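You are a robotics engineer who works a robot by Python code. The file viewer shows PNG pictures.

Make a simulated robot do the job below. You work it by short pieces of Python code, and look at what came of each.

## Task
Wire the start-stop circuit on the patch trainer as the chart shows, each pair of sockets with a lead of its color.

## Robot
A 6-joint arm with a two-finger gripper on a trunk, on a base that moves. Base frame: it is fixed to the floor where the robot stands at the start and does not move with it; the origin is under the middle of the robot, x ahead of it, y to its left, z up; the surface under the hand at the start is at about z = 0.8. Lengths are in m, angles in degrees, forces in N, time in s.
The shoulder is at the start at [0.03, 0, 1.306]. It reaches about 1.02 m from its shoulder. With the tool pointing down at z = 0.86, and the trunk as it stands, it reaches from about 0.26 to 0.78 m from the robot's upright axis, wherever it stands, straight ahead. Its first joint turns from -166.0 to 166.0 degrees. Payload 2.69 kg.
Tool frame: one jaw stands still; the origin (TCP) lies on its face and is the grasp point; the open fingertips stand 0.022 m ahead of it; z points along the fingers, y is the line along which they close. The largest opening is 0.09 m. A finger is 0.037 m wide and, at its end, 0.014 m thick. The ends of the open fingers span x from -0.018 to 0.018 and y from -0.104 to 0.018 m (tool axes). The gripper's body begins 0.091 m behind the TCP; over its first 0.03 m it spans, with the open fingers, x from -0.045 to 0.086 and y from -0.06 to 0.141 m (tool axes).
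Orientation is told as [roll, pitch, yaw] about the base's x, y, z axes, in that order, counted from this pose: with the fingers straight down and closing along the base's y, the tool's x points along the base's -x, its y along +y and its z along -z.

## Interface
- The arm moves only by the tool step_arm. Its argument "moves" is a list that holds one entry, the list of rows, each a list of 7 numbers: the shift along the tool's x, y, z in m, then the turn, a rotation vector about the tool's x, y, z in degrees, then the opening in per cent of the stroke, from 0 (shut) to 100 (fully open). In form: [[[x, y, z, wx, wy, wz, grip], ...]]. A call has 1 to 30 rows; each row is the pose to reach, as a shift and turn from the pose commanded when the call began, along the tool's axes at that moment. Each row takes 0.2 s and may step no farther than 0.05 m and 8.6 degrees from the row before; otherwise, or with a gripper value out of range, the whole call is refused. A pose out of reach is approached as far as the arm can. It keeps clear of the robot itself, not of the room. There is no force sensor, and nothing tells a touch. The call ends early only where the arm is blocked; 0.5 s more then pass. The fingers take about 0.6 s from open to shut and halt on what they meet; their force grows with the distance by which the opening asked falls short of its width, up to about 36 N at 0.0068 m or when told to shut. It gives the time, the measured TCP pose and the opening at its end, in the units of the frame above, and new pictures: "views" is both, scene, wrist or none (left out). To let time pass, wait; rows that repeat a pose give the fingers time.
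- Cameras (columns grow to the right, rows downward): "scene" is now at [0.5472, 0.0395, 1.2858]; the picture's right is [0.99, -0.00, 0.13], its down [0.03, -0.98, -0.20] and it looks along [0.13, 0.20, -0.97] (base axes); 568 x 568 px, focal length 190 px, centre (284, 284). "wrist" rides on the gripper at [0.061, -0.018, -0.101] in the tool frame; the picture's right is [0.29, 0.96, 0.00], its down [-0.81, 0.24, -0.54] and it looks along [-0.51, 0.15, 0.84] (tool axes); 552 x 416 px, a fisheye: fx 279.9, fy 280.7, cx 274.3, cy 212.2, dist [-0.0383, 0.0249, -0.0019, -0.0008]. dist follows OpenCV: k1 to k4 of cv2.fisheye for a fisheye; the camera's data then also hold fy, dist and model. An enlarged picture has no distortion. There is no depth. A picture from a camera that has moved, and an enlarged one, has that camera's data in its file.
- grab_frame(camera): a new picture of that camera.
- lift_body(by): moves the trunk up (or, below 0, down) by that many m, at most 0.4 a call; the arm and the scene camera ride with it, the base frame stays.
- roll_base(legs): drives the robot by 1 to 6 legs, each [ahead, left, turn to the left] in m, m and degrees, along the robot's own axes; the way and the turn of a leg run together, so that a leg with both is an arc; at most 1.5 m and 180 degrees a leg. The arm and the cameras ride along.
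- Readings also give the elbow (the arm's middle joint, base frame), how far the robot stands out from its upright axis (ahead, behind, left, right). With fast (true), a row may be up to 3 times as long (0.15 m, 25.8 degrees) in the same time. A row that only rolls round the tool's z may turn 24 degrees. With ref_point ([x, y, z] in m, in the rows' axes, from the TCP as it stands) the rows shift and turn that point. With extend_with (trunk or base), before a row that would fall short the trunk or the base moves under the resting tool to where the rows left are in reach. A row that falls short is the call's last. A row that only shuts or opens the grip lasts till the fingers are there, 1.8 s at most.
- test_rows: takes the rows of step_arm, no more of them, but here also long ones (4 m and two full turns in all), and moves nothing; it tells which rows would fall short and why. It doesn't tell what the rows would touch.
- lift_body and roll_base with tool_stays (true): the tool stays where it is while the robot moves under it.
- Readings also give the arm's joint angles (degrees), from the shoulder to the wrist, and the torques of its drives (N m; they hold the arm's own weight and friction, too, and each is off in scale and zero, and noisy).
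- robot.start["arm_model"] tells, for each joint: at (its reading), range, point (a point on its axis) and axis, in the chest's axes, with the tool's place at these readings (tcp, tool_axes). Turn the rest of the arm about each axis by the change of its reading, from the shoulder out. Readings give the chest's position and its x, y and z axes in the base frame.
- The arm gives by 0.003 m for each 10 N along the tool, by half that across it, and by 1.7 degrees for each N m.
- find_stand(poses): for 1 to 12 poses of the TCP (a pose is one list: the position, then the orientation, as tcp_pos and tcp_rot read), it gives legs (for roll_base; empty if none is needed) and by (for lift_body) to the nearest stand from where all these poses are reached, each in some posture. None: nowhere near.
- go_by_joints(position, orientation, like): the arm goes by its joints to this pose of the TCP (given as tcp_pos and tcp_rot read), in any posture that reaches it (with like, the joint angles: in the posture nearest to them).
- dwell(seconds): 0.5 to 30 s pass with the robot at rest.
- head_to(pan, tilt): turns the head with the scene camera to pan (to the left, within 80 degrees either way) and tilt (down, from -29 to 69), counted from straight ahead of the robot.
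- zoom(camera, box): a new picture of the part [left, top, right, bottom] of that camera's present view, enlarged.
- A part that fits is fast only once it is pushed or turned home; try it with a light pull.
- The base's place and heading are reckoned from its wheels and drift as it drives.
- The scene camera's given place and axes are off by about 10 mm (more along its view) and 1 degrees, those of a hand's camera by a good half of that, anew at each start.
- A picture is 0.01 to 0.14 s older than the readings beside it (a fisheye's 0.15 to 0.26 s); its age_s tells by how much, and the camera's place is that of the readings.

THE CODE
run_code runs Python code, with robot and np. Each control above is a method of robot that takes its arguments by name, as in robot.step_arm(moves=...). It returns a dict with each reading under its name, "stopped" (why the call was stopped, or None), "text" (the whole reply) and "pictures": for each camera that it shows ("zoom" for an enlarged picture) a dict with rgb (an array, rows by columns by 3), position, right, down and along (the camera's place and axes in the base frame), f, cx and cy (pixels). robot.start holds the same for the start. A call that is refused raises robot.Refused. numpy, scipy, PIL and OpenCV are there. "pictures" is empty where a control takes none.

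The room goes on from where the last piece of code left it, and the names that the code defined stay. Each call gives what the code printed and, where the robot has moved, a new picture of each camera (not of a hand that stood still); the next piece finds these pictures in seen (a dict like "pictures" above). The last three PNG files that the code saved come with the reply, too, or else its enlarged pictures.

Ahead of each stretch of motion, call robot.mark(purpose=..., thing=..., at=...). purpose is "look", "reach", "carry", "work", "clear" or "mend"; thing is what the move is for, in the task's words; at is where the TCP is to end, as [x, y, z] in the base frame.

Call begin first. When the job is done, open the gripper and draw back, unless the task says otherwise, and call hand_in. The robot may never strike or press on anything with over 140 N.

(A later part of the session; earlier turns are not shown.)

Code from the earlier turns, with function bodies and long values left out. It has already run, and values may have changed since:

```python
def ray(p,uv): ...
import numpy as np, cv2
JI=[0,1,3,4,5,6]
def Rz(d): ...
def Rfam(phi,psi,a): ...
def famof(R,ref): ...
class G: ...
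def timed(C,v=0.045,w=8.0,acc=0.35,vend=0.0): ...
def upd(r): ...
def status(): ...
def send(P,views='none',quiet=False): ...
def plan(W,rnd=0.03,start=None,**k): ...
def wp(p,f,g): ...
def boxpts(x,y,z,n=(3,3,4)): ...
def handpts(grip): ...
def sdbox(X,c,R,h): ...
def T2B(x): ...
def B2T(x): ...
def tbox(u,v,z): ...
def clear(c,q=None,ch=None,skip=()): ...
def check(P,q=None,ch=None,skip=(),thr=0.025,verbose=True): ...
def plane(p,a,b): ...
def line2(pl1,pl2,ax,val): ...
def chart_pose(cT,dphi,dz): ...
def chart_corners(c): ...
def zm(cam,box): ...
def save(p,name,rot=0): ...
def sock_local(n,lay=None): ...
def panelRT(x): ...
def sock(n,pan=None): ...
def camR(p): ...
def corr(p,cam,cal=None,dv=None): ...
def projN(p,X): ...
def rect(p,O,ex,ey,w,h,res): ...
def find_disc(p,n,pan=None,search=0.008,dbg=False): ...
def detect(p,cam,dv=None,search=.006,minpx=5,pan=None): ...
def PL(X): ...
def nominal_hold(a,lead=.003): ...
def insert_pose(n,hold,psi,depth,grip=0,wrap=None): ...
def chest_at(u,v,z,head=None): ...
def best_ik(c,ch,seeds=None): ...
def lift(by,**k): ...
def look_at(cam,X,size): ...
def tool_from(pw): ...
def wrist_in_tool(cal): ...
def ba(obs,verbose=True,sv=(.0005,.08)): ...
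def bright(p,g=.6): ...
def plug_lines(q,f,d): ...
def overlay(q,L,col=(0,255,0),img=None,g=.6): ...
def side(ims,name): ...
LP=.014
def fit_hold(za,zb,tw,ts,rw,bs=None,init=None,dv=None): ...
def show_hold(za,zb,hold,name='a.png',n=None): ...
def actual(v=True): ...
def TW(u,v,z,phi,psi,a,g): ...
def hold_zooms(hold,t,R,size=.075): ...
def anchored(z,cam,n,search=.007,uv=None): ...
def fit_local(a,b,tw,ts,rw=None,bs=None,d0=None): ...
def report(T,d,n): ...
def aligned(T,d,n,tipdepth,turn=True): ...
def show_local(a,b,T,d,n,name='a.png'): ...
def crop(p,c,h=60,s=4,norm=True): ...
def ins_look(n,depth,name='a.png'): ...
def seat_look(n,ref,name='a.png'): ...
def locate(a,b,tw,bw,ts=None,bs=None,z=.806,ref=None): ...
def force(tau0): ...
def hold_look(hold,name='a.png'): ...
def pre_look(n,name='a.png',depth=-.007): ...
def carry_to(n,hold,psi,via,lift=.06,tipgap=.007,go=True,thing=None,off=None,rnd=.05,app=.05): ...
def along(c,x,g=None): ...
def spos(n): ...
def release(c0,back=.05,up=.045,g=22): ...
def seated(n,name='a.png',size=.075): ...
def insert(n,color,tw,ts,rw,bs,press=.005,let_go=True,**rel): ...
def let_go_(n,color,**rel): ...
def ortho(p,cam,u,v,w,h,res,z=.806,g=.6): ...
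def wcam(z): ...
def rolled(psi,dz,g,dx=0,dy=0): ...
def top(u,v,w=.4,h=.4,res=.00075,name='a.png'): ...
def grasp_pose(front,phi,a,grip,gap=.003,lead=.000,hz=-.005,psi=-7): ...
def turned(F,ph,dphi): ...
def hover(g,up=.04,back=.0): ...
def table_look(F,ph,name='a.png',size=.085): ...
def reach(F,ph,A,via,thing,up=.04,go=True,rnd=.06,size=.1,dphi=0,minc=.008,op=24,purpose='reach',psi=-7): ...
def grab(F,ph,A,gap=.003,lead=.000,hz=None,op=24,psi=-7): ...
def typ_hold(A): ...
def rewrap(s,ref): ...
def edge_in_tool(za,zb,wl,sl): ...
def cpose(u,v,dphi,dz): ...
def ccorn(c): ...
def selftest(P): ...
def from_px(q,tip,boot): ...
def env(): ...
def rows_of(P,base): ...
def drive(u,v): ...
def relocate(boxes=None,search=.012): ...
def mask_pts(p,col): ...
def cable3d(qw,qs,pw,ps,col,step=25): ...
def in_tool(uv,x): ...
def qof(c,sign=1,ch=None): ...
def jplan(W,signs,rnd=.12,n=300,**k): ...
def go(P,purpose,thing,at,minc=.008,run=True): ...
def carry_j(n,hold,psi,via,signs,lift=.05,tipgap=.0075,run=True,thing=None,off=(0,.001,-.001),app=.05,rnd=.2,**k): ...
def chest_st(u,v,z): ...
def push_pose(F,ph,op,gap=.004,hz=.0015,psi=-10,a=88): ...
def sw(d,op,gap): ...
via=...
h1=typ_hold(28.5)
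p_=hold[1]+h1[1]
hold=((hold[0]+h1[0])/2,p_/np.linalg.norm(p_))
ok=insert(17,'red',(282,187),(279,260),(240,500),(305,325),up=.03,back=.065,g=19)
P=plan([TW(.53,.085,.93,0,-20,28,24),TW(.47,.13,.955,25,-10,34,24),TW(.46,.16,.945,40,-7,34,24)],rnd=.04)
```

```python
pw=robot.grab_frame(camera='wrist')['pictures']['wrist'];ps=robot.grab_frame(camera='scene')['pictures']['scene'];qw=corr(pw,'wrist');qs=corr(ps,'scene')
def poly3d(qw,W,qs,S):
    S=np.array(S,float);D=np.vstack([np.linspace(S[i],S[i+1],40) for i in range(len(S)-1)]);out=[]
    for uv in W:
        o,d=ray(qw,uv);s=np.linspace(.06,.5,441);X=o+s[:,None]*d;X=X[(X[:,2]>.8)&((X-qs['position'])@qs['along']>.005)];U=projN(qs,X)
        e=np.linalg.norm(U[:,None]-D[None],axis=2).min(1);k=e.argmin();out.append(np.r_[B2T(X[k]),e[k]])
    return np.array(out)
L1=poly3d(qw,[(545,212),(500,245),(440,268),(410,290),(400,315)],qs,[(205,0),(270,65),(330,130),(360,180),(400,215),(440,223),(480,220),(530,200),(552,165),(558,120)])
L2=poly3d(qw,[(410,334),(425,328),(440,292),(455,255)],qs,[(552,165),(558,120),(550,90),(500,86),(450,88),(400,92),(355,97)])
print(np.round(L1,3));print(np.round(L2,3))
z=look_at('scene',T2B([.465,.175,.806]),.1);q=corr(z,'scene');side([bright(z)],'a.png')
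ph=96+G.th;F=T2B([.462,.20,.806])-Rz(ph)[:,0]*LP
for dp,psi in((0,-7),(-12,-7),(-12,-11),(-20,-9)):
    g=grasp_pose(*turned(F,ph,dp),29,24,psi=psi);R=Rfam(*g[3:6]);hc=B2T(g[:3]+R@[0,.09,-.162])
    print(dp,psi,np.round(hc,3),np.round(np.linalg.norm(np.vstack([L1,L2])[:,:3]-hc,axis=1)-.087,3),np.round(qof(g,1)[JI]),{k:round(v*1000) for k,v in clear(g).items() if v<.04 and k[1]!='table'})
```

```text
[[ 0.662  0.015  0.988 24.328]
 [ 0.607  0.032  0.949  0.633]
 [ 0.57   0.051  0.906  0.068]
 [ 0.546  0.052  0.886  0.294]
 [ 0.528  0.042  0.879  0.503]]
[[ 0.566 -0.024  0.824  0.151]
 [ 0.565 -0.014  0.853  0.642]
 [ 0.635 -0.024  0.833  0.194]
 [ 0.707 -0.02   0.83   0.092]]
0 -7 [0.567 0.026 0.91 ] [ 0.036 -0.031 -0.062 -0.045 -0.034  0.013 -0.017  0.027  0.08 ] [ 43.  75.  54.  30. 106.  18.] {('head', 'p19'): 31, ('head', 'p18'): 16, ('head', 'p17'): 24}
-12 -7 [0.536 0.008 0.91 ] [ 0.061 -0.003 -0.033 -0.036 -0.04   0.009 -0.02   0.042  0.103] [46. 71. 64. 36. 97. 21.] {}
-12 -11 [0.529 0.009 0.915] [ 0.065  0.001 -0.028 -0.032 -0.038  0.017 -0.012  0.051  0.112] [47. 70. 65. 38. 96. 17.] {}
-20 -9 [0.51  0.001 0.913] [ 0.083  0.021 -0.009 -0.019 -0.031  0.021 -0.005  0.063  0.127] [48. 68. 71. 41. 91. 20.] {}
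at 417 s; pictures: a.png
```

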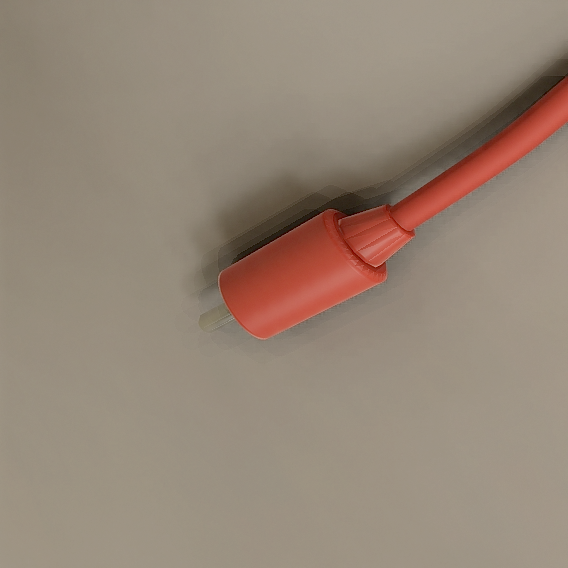

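```python
F,ph=from_px(q,(201,325),(402,219))
za,zb,a,b=reach(F,ph,29,[TW(.465,.16,.95,72,-8,31,26)],'red lead, free plug for socket 3',dphi=-11,op=28,psi=-8,rnd=.04)
```

```text
[0.4637 0.2002 0.806 ] 93.87406121759753
rows 9 ikerr 0.0000 margin 17 maxdq 6 qend [47. 66. 67. 37. 98. 21.] min elbow 67 min|j6| 70
  near: 
rows 1 ikerr 0.0000 margin 19 maxdq 4 qend [47. 70. 65. 37. 96. 20.] min elbow 65 min|j6| 96
  near: body/table 18@0, head/table 24@0
t 419.6 tcp [0.4337 0.2487 0.8616] err mm [-0.1  1.9 -1.6] deg [ 0.03 -0.11  0.19] open 0.0247 q [47. 65. 68. 37. 98. 21.] chest z 1.0702 stop None
true-cmd mm [-0.7  2.  -2.6] deg [ 0.16 -0.01  0.18]
at 420 s; pictures: scene, wrist, a.png
```

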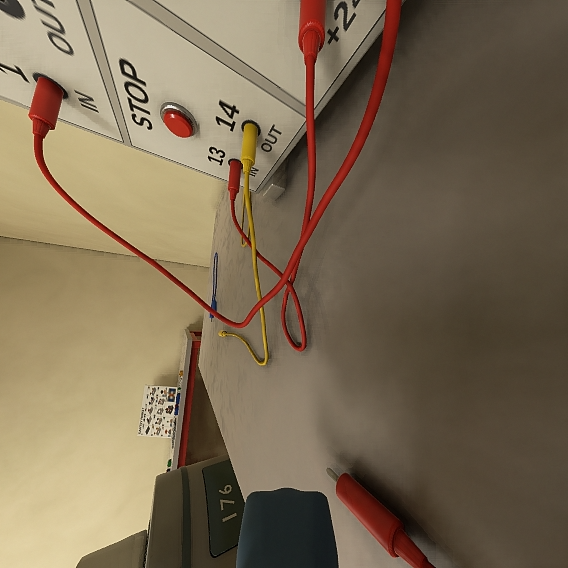

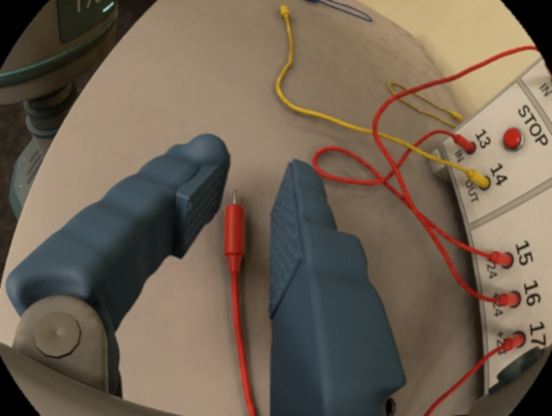

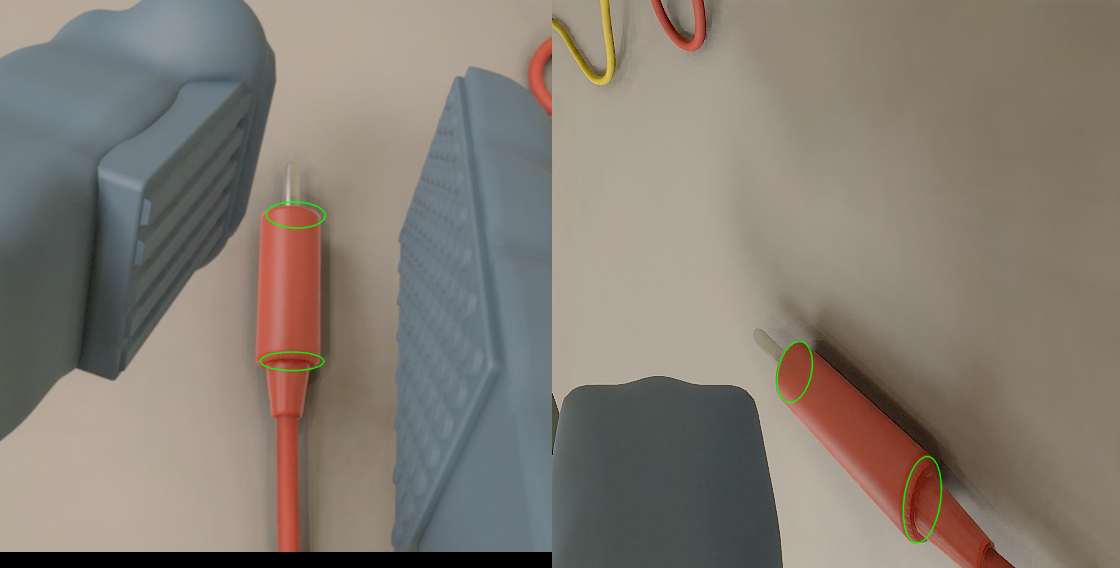

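```python
F,ph=locate(a,b,(292,162),(287,416))
t,R=grab(*turned(F,ph,-7),28.5,gap=.004,lead=.001,op=27,psi=-7.5); 
hold=typ_hold(28.5); za,zb=hold_look(hold)[:2]
```

```text
wrist: tip [0.4628 0.1985 0.806 ] len 53.8 phi(table) 94.3
touch -10.2 N; t 421.8 tcp [0.4339 0.2448 0.8237] err mm [ 0.8  2.4 -0.4] deg [0.36 0.15 0.16] open 0.0095 q [ 46.  72.  61.  35. 101.  20.] chest z 1.0705 stop None
true-cmd mm [-0.7  2.   0.2] deg [0.44 0.19 0.12]
force [ 1.9 -1.7 -6. ] C1 z 0.7983 reading 0.7977
at 422 s; pictures: scene, wrist, a.png
```

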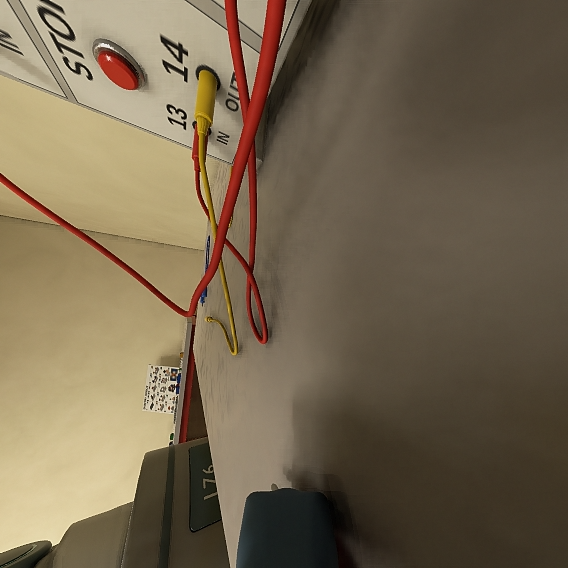

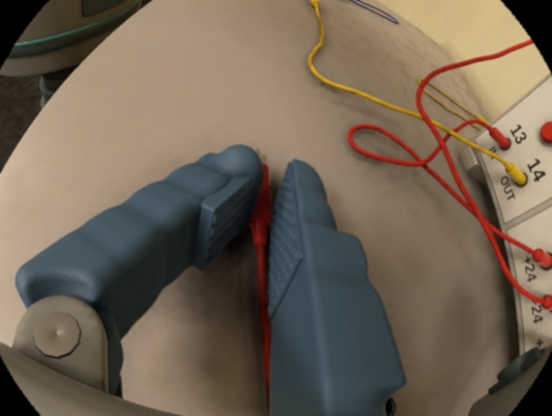

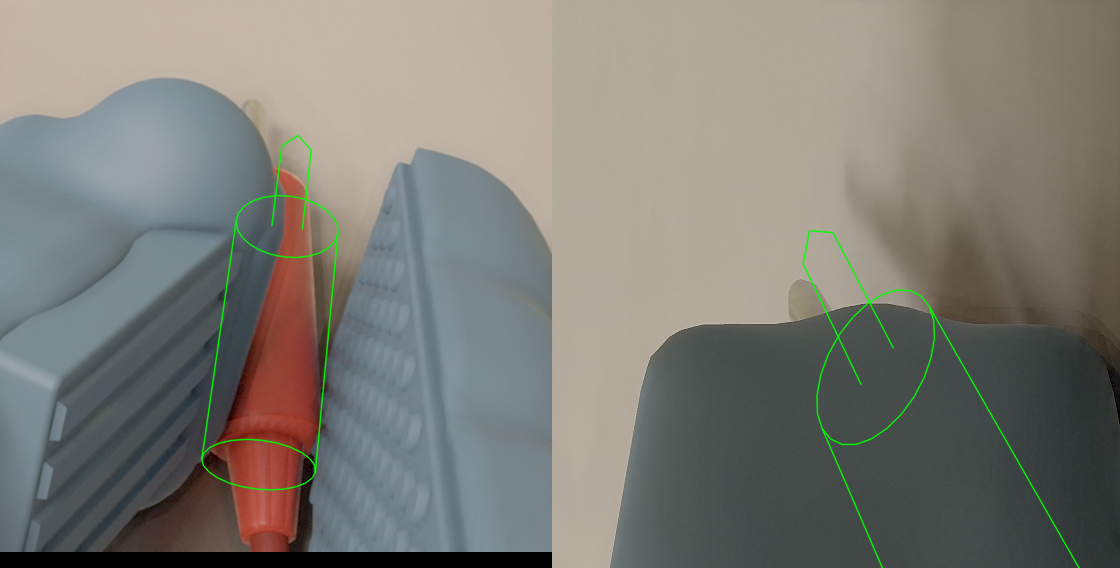

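```python
h2=fit_hold(za,zb,(252,100),(246,281),(260,440),init=hold)
qa=corr(za,'wrist');F,ph=locate(qa,corr(zb,'scene'),(252,100),(268,534))
t,R=actual(False);print(B2T(t+R@(h2[0]+h2[1]*LP)),G.cmd[3]-G.th)
for dp in(0,3):
    g=grasp_pose(*turned(F,ph,dp),28,22,gap=.0012,lead=0.);print(np.round(Rz(G.cmd[3]).T@(g[:3]-G.off-G.cmd[:3])*1000,1),g[3]-G.cmd[3],np.round(qof(g,1)[JI]),{k:round(v*1000) for k,v in clear(g).items() if v<.04 and k[1]!='table'})
```

```text
hold f mm [  0.  -12.7  35.3] alpha 28.9 yaw -11.5 res [-3.   4.2 -3.9 -1.5  0.   0. ]
wrist: tip [0.4592 0.2018 0.806 ] len 56.1 phi(table) 99.3
[0.4589 0.2009 0.8061] 87.31375168806966
[ 5.9 -0.6 -3.2] 11.93858686030785 [ 43.  76.  52.  28. 109.  17.] {('head', 'p19'): 29, ('head', 'p18'): 12, ('head', 'p7'): 39, ('head', 'p16'): 37, ('head', 'p17'): 16}
[ 6.2 -0.8 -3.2] 14.93858686030785 [ 42.  77.  49.  26. 110.  16.] {('head', 'p19'): 27, ('head', 'p18'): 7, ('head', 'p7'): 35, ('head', 'p16'): 28, ('head', 'p17'): 8}
at 422 s; pictures: none, as the robot has not moved
```

```python
c=G.cmd.copy();c[6]=25;c1=c.copy();c1[2]+=.008;c1[:3]+=Rfam(*c[3:6])[:,1]*.002
g=grasp_pose(*turned(F,ph,-3),28,24,gap=.004);h=hover(g,.024)
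robot.mark(purpose='mend',thing='red lead, grip the free plug anew',at=[float(x) for x in g[:3]])
send(np.vstack([[c],plan([c1,h],start=c,rnd=.005,v=.02,w=5),[h]]));actual()
za,zb,a,b=table_look(F,ph)
```

```text
t 423.7 tcp [0.435  0.253  0.8454] err mm [0.3 2.3 0.4] deg [ 0.25 -0.05  0.2 ] open 0.0223 q [ 43.  72.  57.  30. 107.  18.] chest z 1.0727 stop None
true-cmd mm [ 0.7  2.8 -0.7] deg [ 0.33 -0.02  0.03]
at 424 s; pictures: scene, wrist, a.png
```

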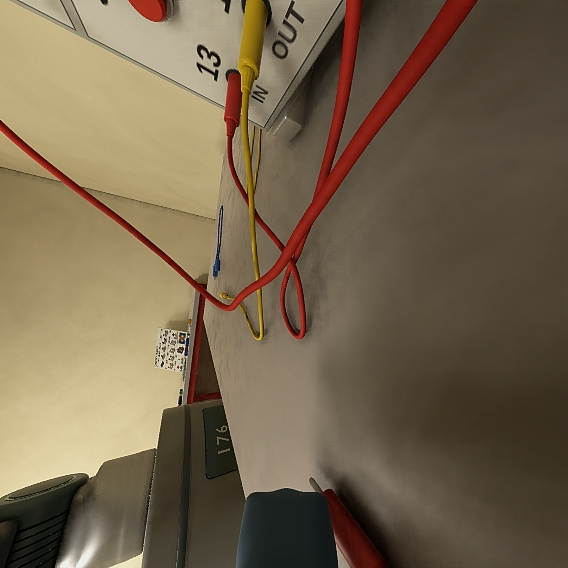

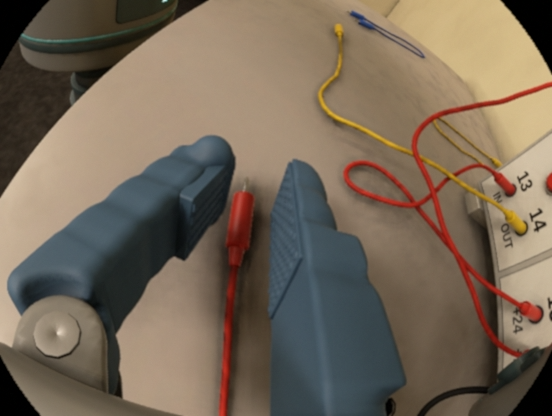

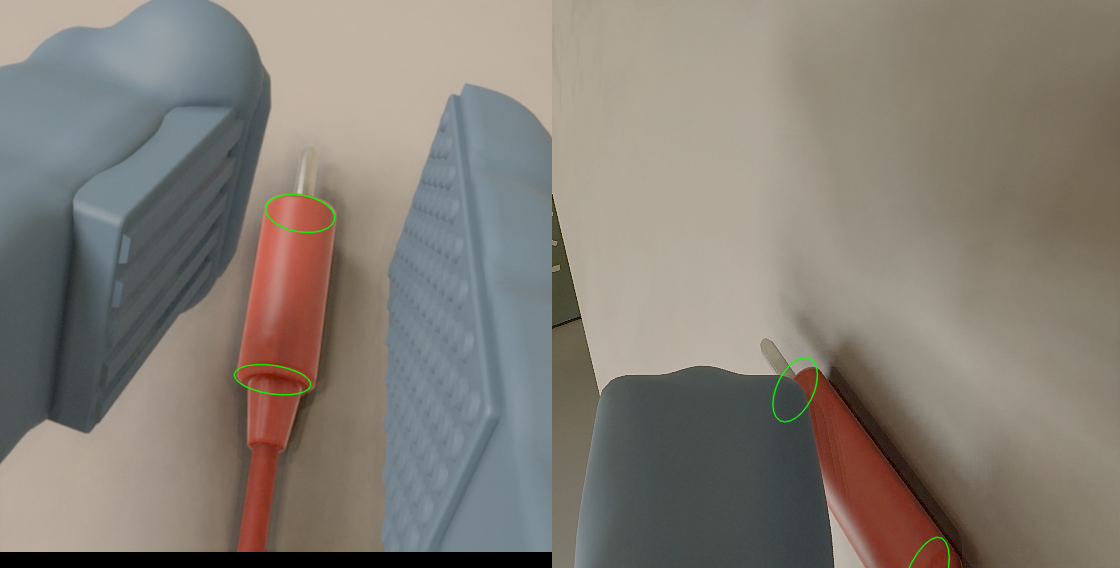

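```python
F,ph=locate(a,b,(310,149),(266,446))
dp=min(0,99+G.th-ph)
t,R=grab(*turned(F,ph,dp),28,gap=.0028,lead=-.0005,op=24); 
hold=typ_hold(28); za,zb=hold_look(hold)[:2]
```

```text
wrist: tip [0.4592 0.2016 0.806 ] len 55.5 phi(table) 100.1
touch -10.1 N; t 425.6 tcp [0.4315 0.2501 0.8231] err mm [-0.3  2.2 -0.1] deg [0.37 0.33 0.19] open 0.0099 q [ 43.  75.  53.  28. 109.  17.] chest z 1.0712 stop None
true-cmd mm [-1.8  2.   0.2] deg [0.48 0.37 0.21]
force [ 4.4 -4.2 -9. ] C1 z 0.7975 reading 0.7972
at 426 s; pictures: scene, wrist, a.png
```

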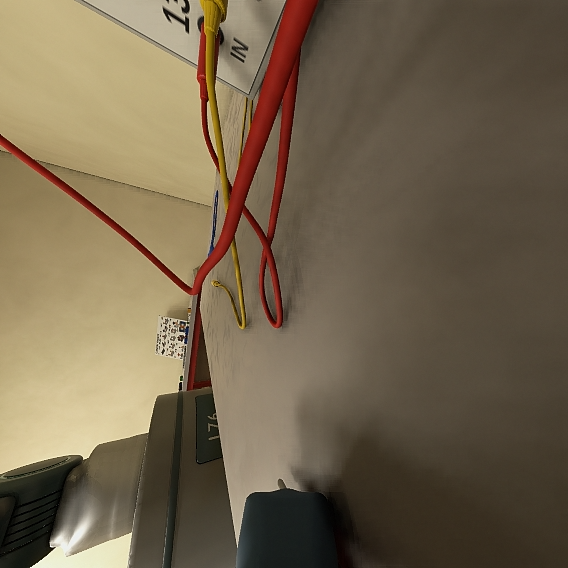

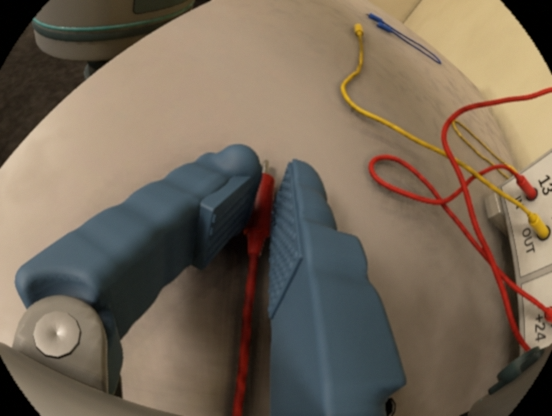

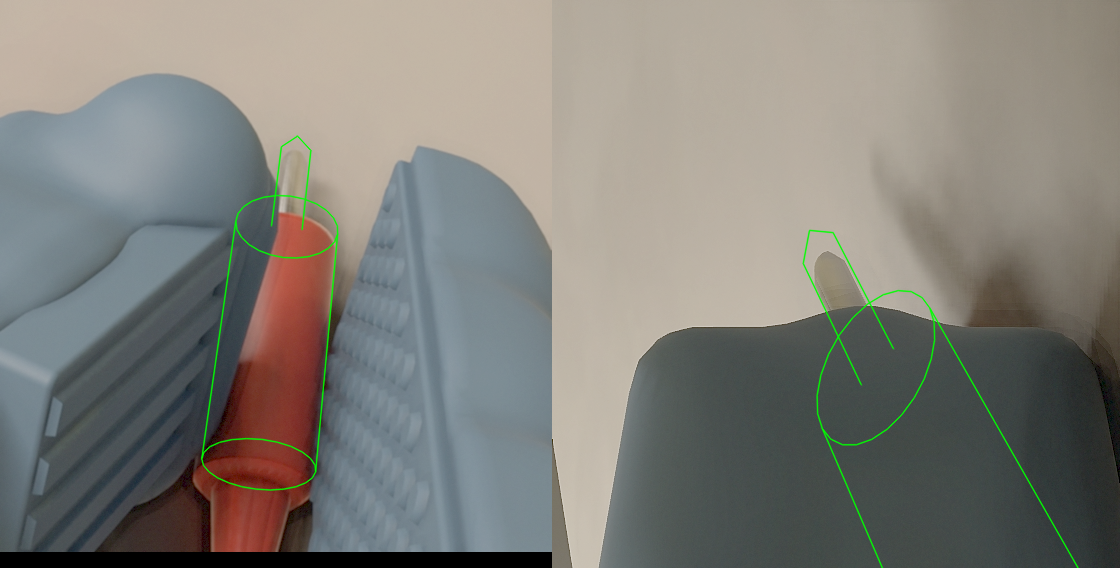

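```python
hold=fit_hold(za,zb,(294,151),(274,253),(253,482),(290,300),init=hold)
s=insert_pose(3,hold,-15,0);print(np.round(qof(s,1)[JI]),{k:round(v*1000) for k,v in clear(s).items() if v<.04})
via=[TW(.46,.17,.915,75,-7,30,0),TW(.49,.19,1.0,32,-10,31,0),TW(.58,.19,1.04,-2,-15,28,0)]
za,zb,a,b=carry_to(3,hold,-15,via,lift=.035,thing='red lead, plug for socket 3',off=np.array([.0015,.0018,-.0015]))
```

```text
hold f mm [-2.8 -8.2 31.3] alpha 25.9 yaw -3.0 res [-0.9  2.  -3.   0.4  0.  -0.8  1.8]
[ 27.  34. 107. 130.  34.  15.] {('fix', 'panel'): -1, ('mov', 'panel'): -2, ('mov', 'START'): 27}
rows 17 ikerr 0.0000 margin 7 maxdq 14 qend [ 28.  32. 110. 130.  36.  14.] min elbow 53 min|j6| 36
  near: 
t 429.6 tcp [0.6256 0.3045 1.0224] err mm [-0.   3.  -1.6] deg [0.17 0.1  0.1 ] open 0.0097 q [ 28.  31. 112. 130.  37.  14.] chest z 1.0715 stop None
wrist disc off mm [0.5 1.3] inl 58; scene disc off mm [0.9 0.4] inl 71;
at 430 s; pictures: scene, wrist, a.png, b.png
```

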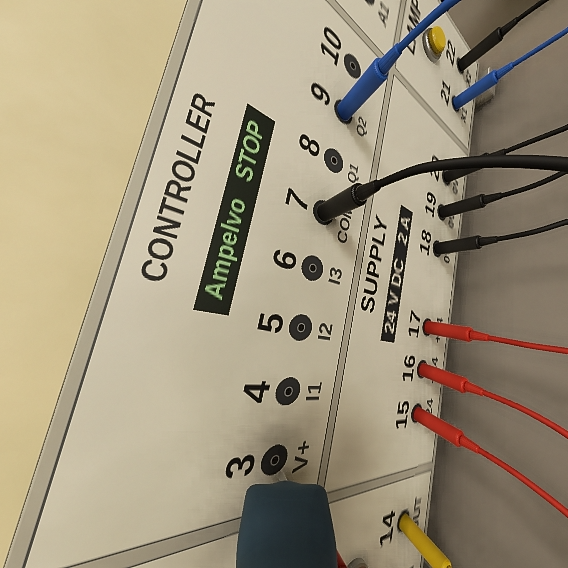

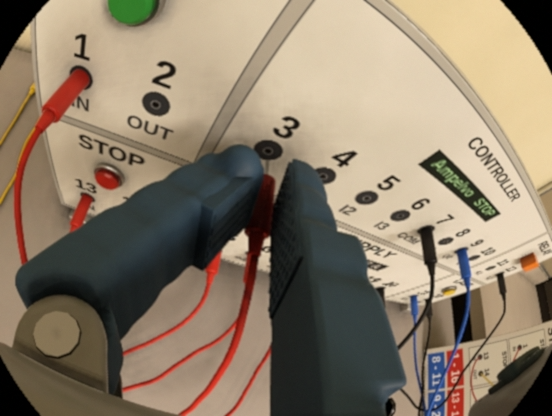

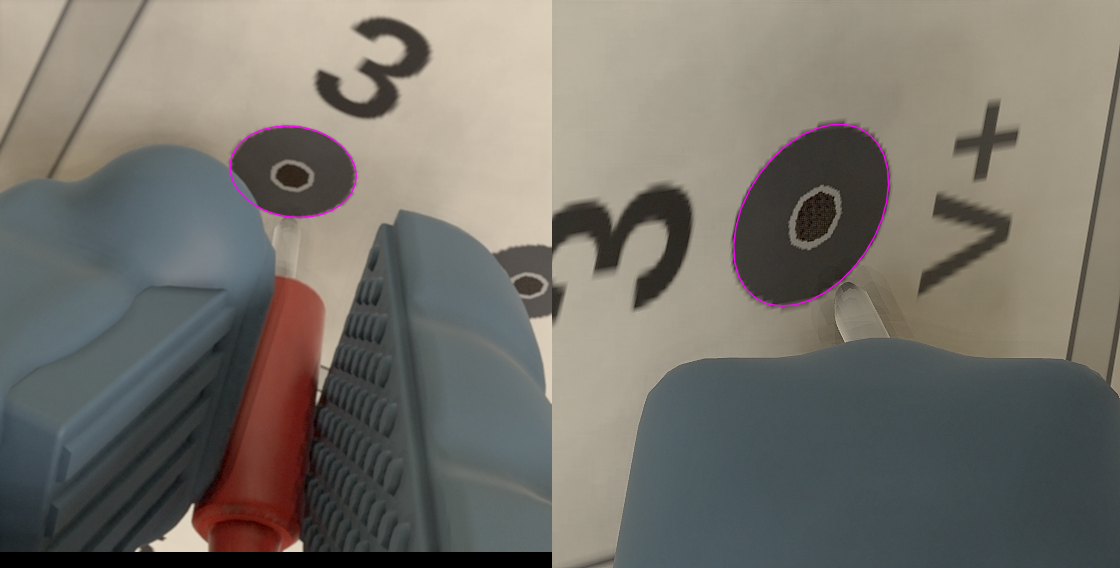

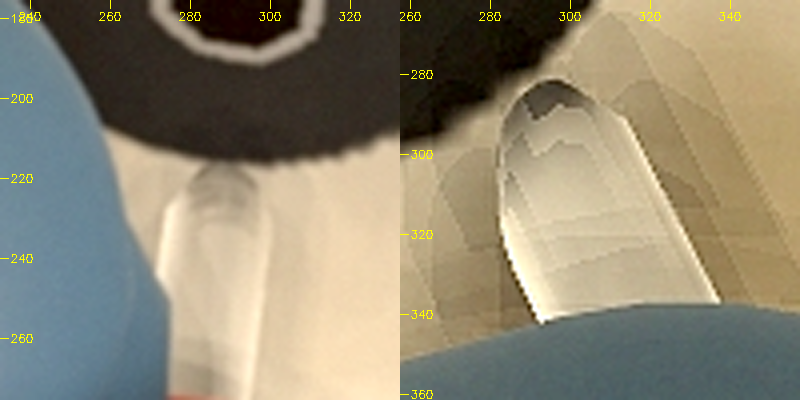

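```python
ok=insert(3,'red',(288,217),(294,284),(246,526),(314,338),up=.04,back=.055,g=22); print(ok)
```

```text
res [ 0.2  0.8 -2.2  1.3 -0.1  0.1  0.  -1.4  2.4]
tip: depth -8.2 left -0.0 up 0.3 mm; axis left -0.5 up 0.5 deg
fed: depth 6.3 force [ 2.  -1.6  1.5] 0.0097
pressed: depth 15.7 force [11.2 -3.8  1.7] 0.0097
pulled: depth 15.3 force [-2.6  0.3  2.7]
t 434.8 tcp [0.595  0.3034 1.0632] err mm [ 1.7  1.5 -0.4] deg [ 0.42 -0.04  0.33] open 0.0196 q [ 30.  25. 115. 123.  36.  20.] chest z 1.0716 stop None
wrist disc off mm [-0.8  1.1] inl 37; scene disc off mm [0.8 0.5] inl 40; 
True
at 435 s; pictures: scene, wrist, a.png
```

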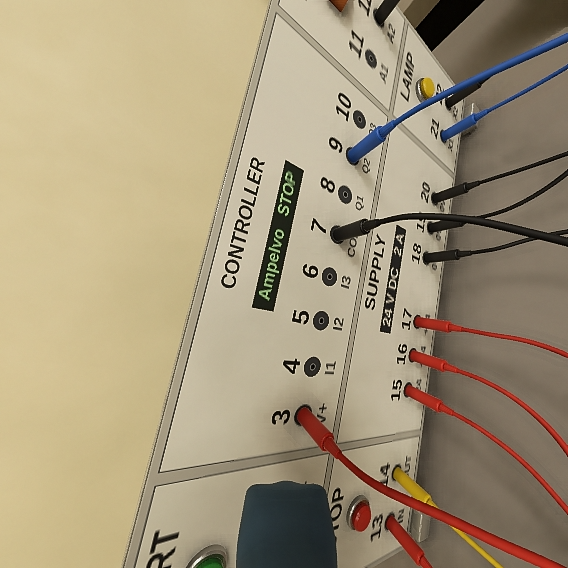

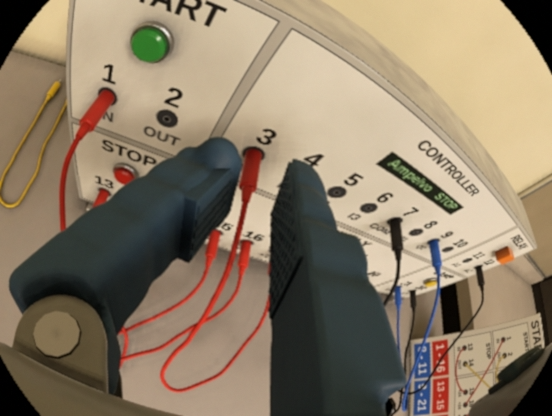

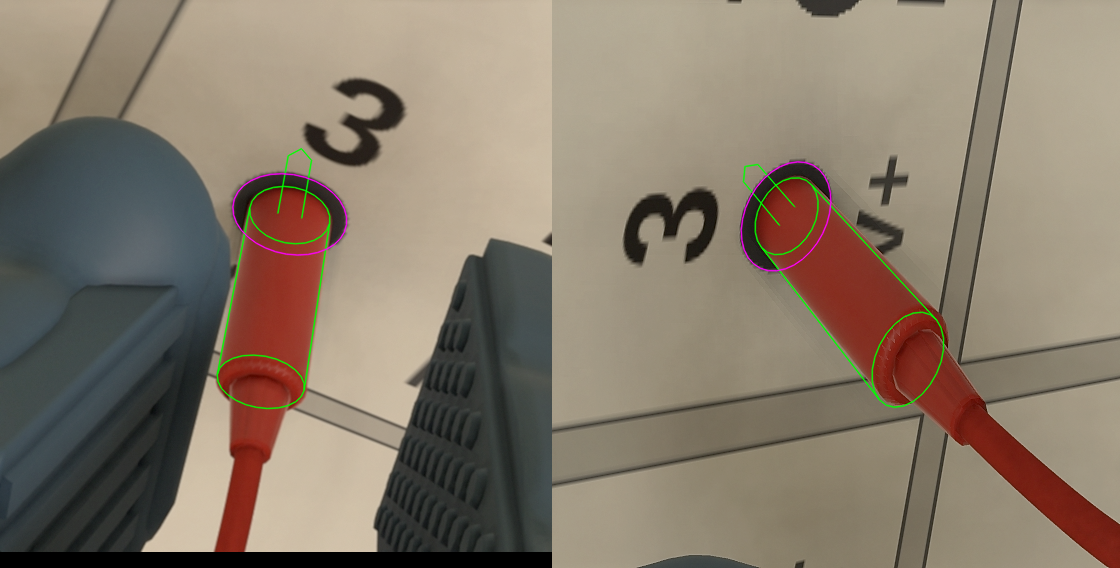

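```python
ph=95+G.th;F=T2B([.497,.568,.806])-Rz(ph)[:,0]*LP
via=[TW(.55,.27,1.10,35,-10,38,24),TW(.505,.48,1.02,85,-7,38,24),TW(.505,.53,.93,95,-7,30,24)]
za,zb,a,b=reach(F,ph,28,via,'yellow lead, free plug for socket 5',rnd=.05)
```

```text
rows 17 ikerr 0.0000 margin 31 maxdq 14 qend [ 15.  49. 111.  55.  73.  11.] min elbow 111 min|j6| 36
  near: head/p1 18@13
rows 1 ikerr 0.0000 margin 38 maxdq 5 qend [ 15.  54. 109.  56.  71.   8.] min elbow 109 min|j6| 71
  near: body/table 17@0, head/table 20@0, head/p13 24@0
t 439.2 tcp [0.4016 0.6175 0.8627] err mm [ 1.6  1.2 -0.3] deg [ 0.05 -0.11  0.14] open 0.0206 q [ 15.  48. 112.  55.  73.  10.] chest z 1.0712 stop None
true-cmd mm [1.  0.9 0.6] deg [ 0.09 -0.08  0.15]
at 439 s; pictures: scene, wrist, a.png
```

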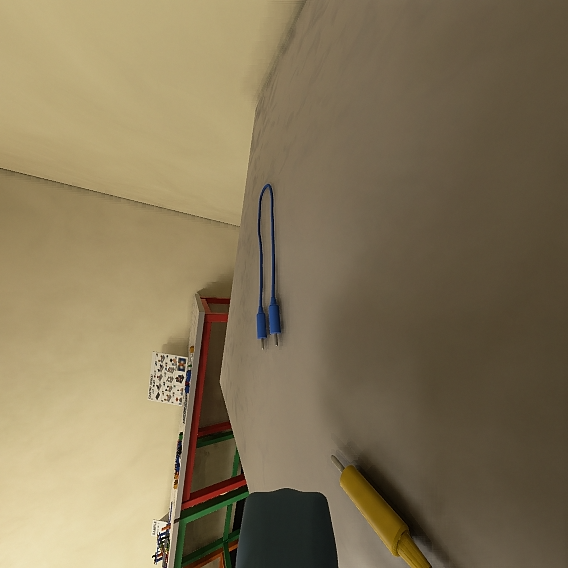

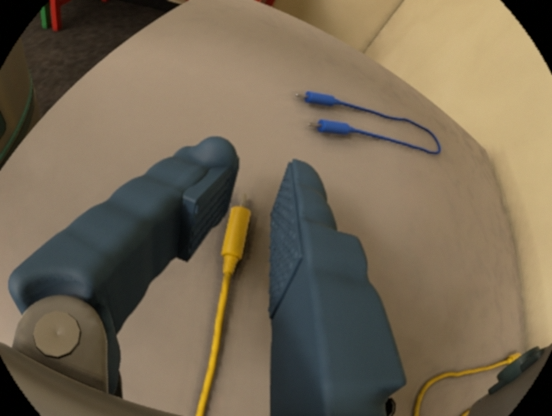

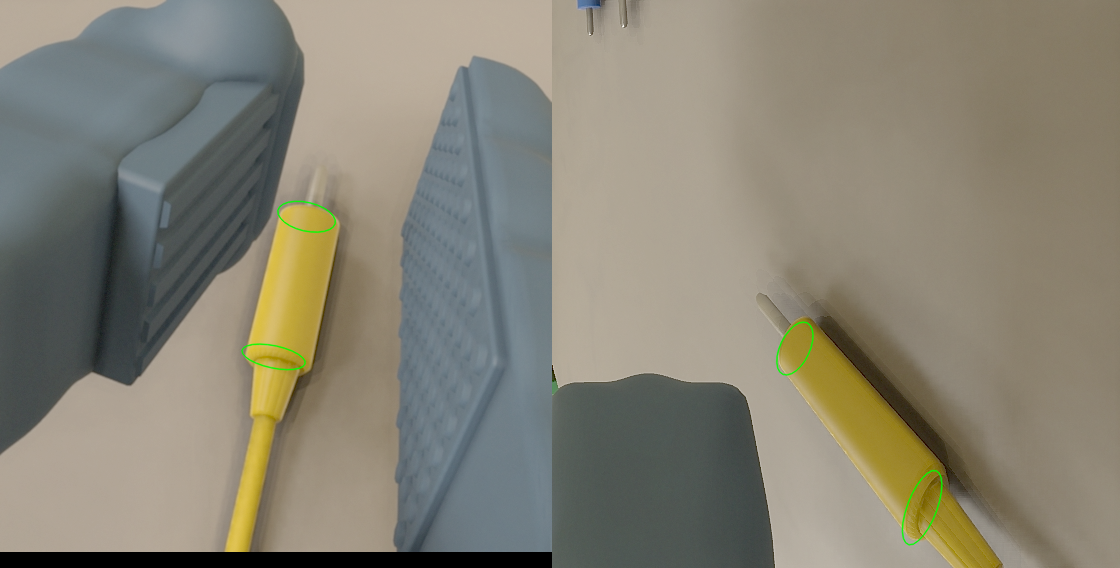

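```python
F,ph=locate(a,b,(320,166),(265,417))
t,R=grab(*turned(F,ph,1.5),28,lead=.0002); 
hold=typ_hold(28); za,zb=hold_look(hold)[:2]
```

```text
wrist: tip [0.4975 0.5669 0.806 ] len 55.4 phi(table) 95.7
touch -9.7 N; t 441.1 tcp [0.3977 0.6162 0.8231] err mm [-0.9  2.1  0.2] deg [0.51 0.11 0.28] open 0.0104 q [ 15.  54. 109.  54.  72.   8.] chest z 1.0715 stop None
true-cmd mm [-3.   1.8  0.4] deg [0.56 0.16 0.23]
force [ 4.9 -1.8 -7.6] C1 z 0.7974 reading 0.7972
at 441 s; pictures: scene, wrist, a.png
```

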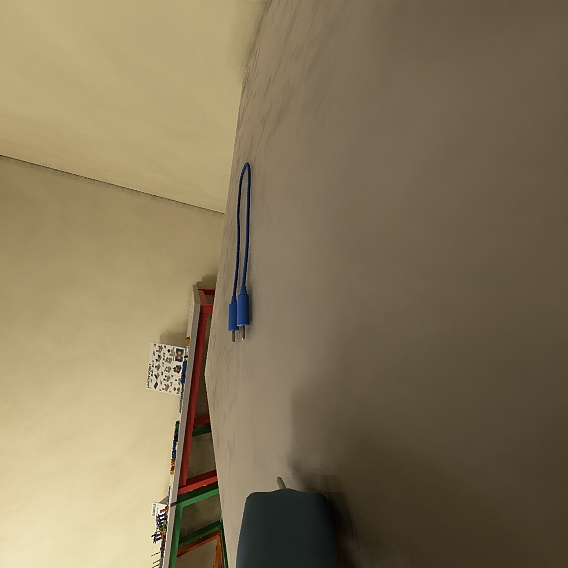

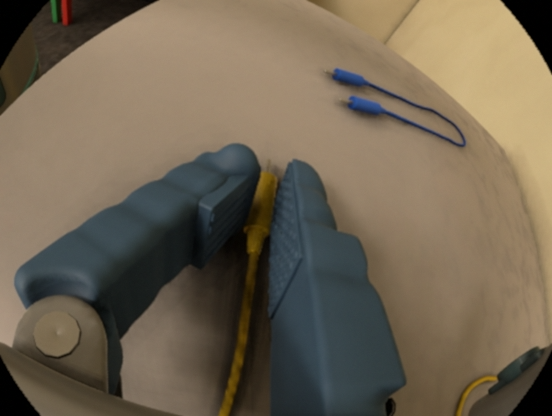

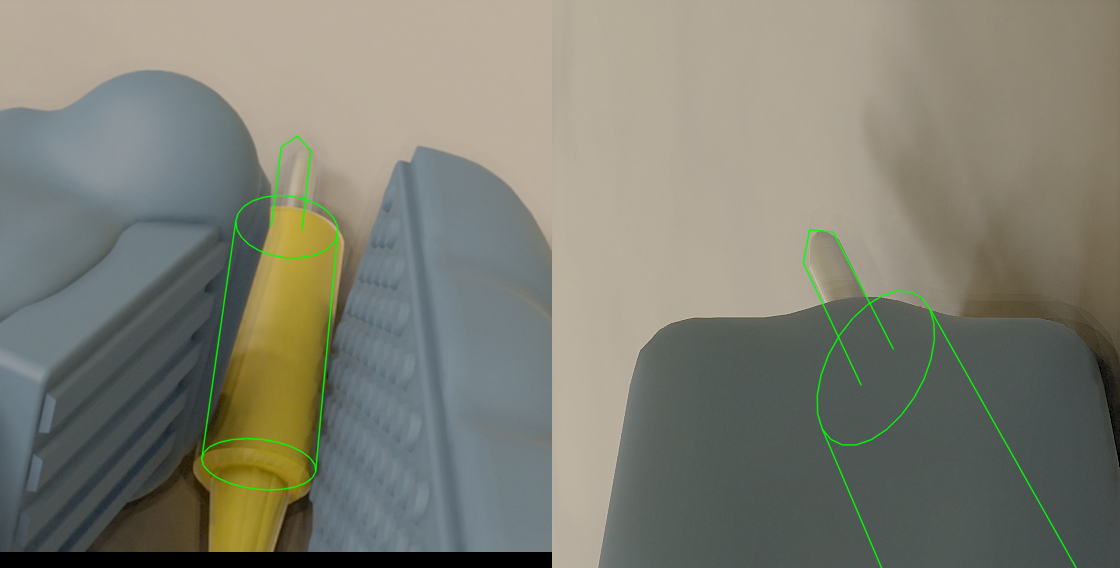

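```python
hold=fit_hold(za,zb,(302,147),(269,233),(253,475),(292,295),init=hold)
s=insert_pose(5,hold,-20,0);print(np.round(qof(s,1)[JI]),{k:round(v*1000) for k,v in clear(s).items() if v<.04})
via=[TW(.485,.49,.92,72,-7,32,0),TW(.485,.33,1.0,32,-12,34,0),TW(.525,.16,1.035,5,-18,30,0)]
P,Q=carry_to(5,hold,-20,via,lift=.035,go=False);print(np.round(Q[::3][:,JI]))
assert Q[:,3].max()<144
za,zb,a,b=carry_to(5,hold,-20,via,lift=.035,thing='yellow lead, plug for socket 5',off=np.array([.001,.0018,-.0015]))
```

```text
hold f mm [-2.5 -7.6 32.3] alpha 26.4 yaw -1.7 res [-0.4  1.5 -2.5  0.7  0.  -1.1  1.9]
[ 33.  39.  97. 118.  34.  20.] {('fix', 'panel'): -1, ('mov', 'panel'): -1, ('mov', 'p3'): 17}
rows 19 ikerr 0.0000 margin 14 maxdq 6 qend [ 34.  38. 100. 119.  36.  18.] min elbow 100 min|j6| 36
  near: mov/p3 19@18, mov/panel 20@18
[[ 15.  52. 109.  54.  72.   9.]
 [ 22.  37. 124.  65.  66.  11.]
 [ 32.  27. 132.  75.  61.  14.]
 [ 40.  20. 133.  86.  55.  18.]
 [ 43.  21. 126. 100.  48.  19.]
 [ 39.  31. 110. 114.  40.  17.]
 [ 34.  38. 100. 119.  36.  18.]]
rows 18 ikerr 0.0000 margin 14 maxdq 6 qend [ 34.  37. 100. 118.  36.  19.] min elbow 100 min|j6| 36
  near: 
t 445.8 tcp [0.6427 0.2284 1.0209] err mm [ 2.7  4.  -3.5] deg [0.34 0.18 0.03] open 0.0104 q [ 34.  37. 101. 119.  36.  18.] chest z 1.0714 stop None
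wrist disc off mm [-0.5  2.2] inl 56; scene disc off mm [0.8 0.4] inl 68;
at 446 s; pictures: scene, wrist, a.png, b.png
```

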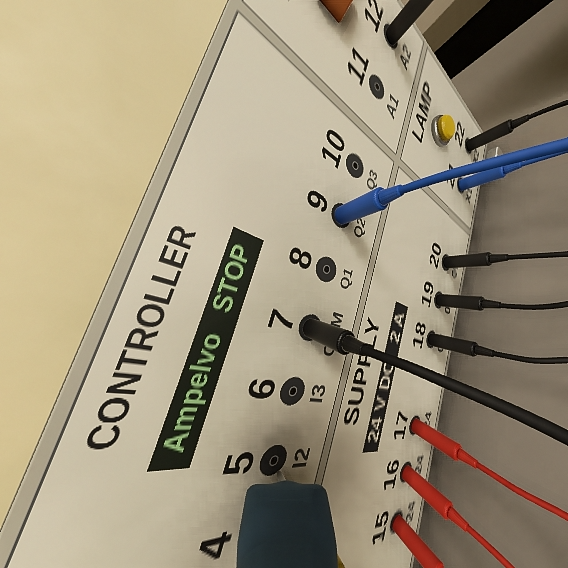

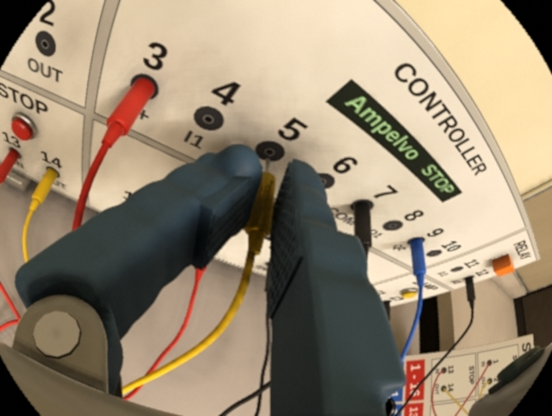

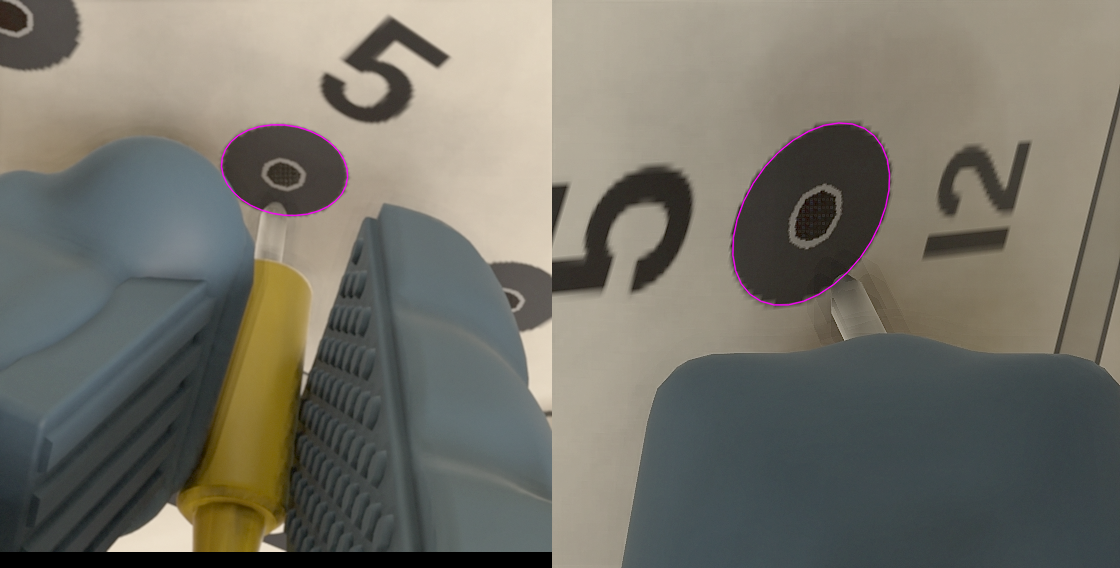

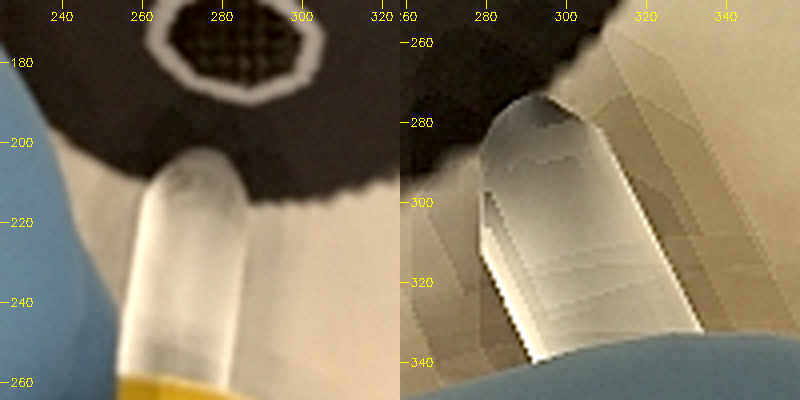

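```python
ok=insert(5,'yellow',(275,203),(291,275),(233,513),(312,334),up=.04,back=.055,g=22); print(ok)
```

```text
res [-0.9  2.8 -3.8  0.8  0.2 -0.   0.  -1.6  2.5]
tip: depth -6.4 left 0.6 up -0.2 mm; axis left 0.8 up -0.1 deg
fed: depth 4.2 force [ 5.7 -2.7 -1.1] 0.0104
pressed: depth 13.9 force [10.1 -3.2 -1. ] 0.01
not sure that it is home
no disc in wrist
no disc in scene

False
at 448 s; pictures: scene, wrist, a.png
```

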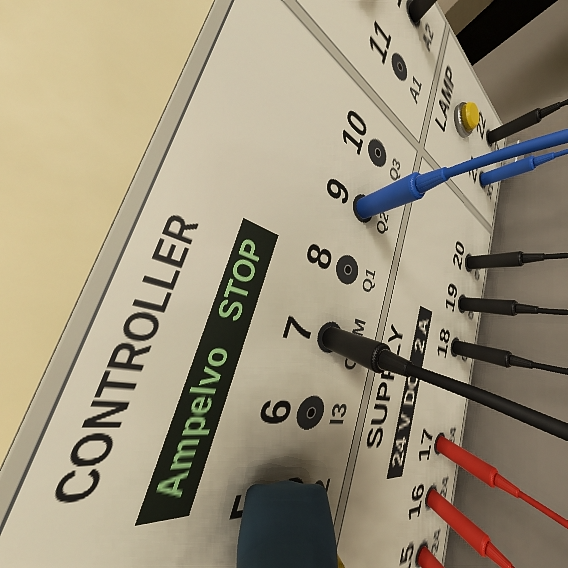

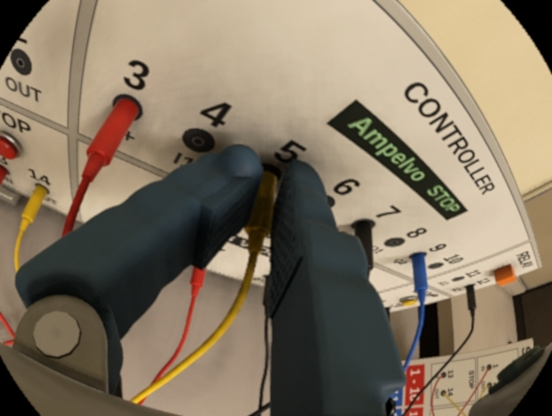

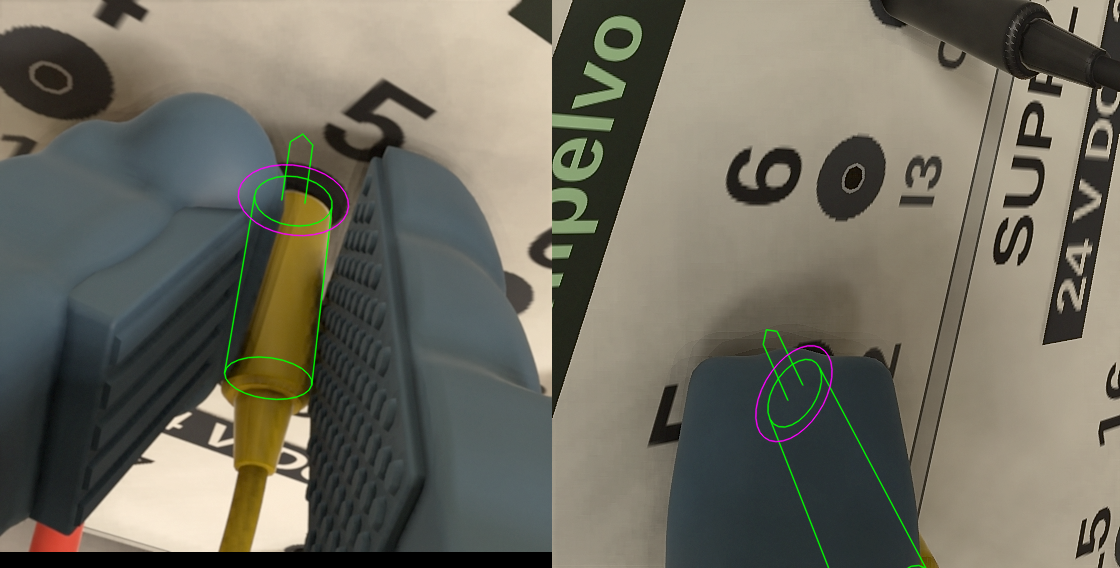

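```python
s1=spos(5)
send([along(G.home,x) for x in(.0065,.008,.008,.008)],quiet=True);print(spos(5)-s1,force(G.tau0),G.st['opening']);_=seated(5)
```

```text
[0.5283 0.1052 0.3072] [18.2091 -5.373  -0.4157] 0.01
no disc in wrist
no disc in scene
at 449 s; pictures: scene, wrist, a.png
```

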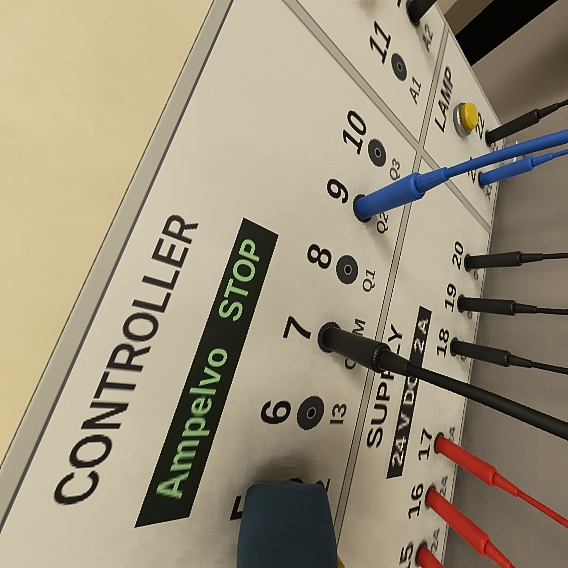

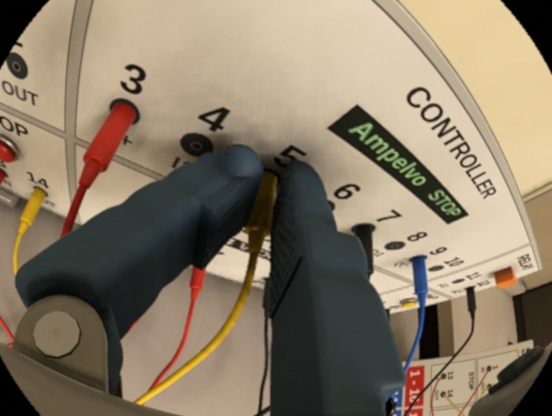

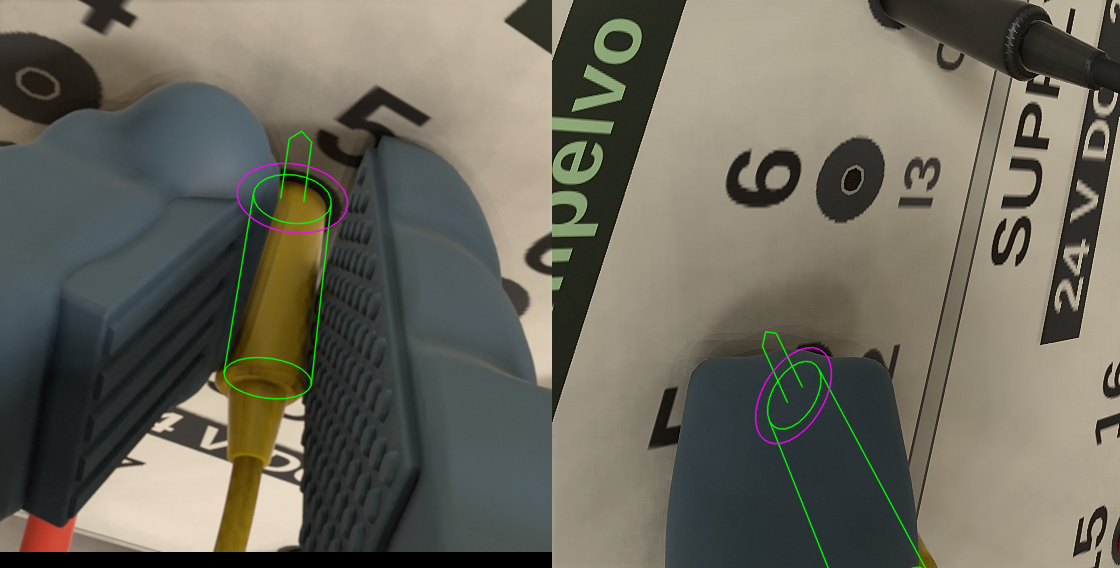

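```python
s1=spos(5)
send([along(G.home,x) for x in(.003,-.0008,-.0008,-.0008)],quiet=True);d_=(spos(5)-s1)[0];Fq=force(G.tau0);print(d_,Fq)
x=-.0008
if Fq[0]>-2.5 and d_>-1.3:
    x-=(Fq[0]+4.5)/2800;send([along(G.home,x)]*2,quiet=True);d_=(spos(5)-s1)[0];Fq=force(G.tau0);print(d_,Fq)
if d_>-1.3 and Fq[0]<-2:
    G.neutral=x-Fq[0]/2800;let_go_(5,'yellow',up=.04,back=.055,g=22)
```

```text
-0.8049138914204406 [-3.4854  1.9415  0.6194]
t 452.5 tcp [0.6041 0.2321 1.0618] err mm [-0.4  4.3 -1.6] deg [-0.08 -0.01  0.03] open 0.0201 q [ 36.  30. 107. 116.  36.  20.] chest z 1.0708 stop None
wrist disc off mm [-1.6  1.4] inl 33; scene disc off mm [0.9 0.5] inl 36;
at 452 s; pictures: scene, wrist, a.png
```

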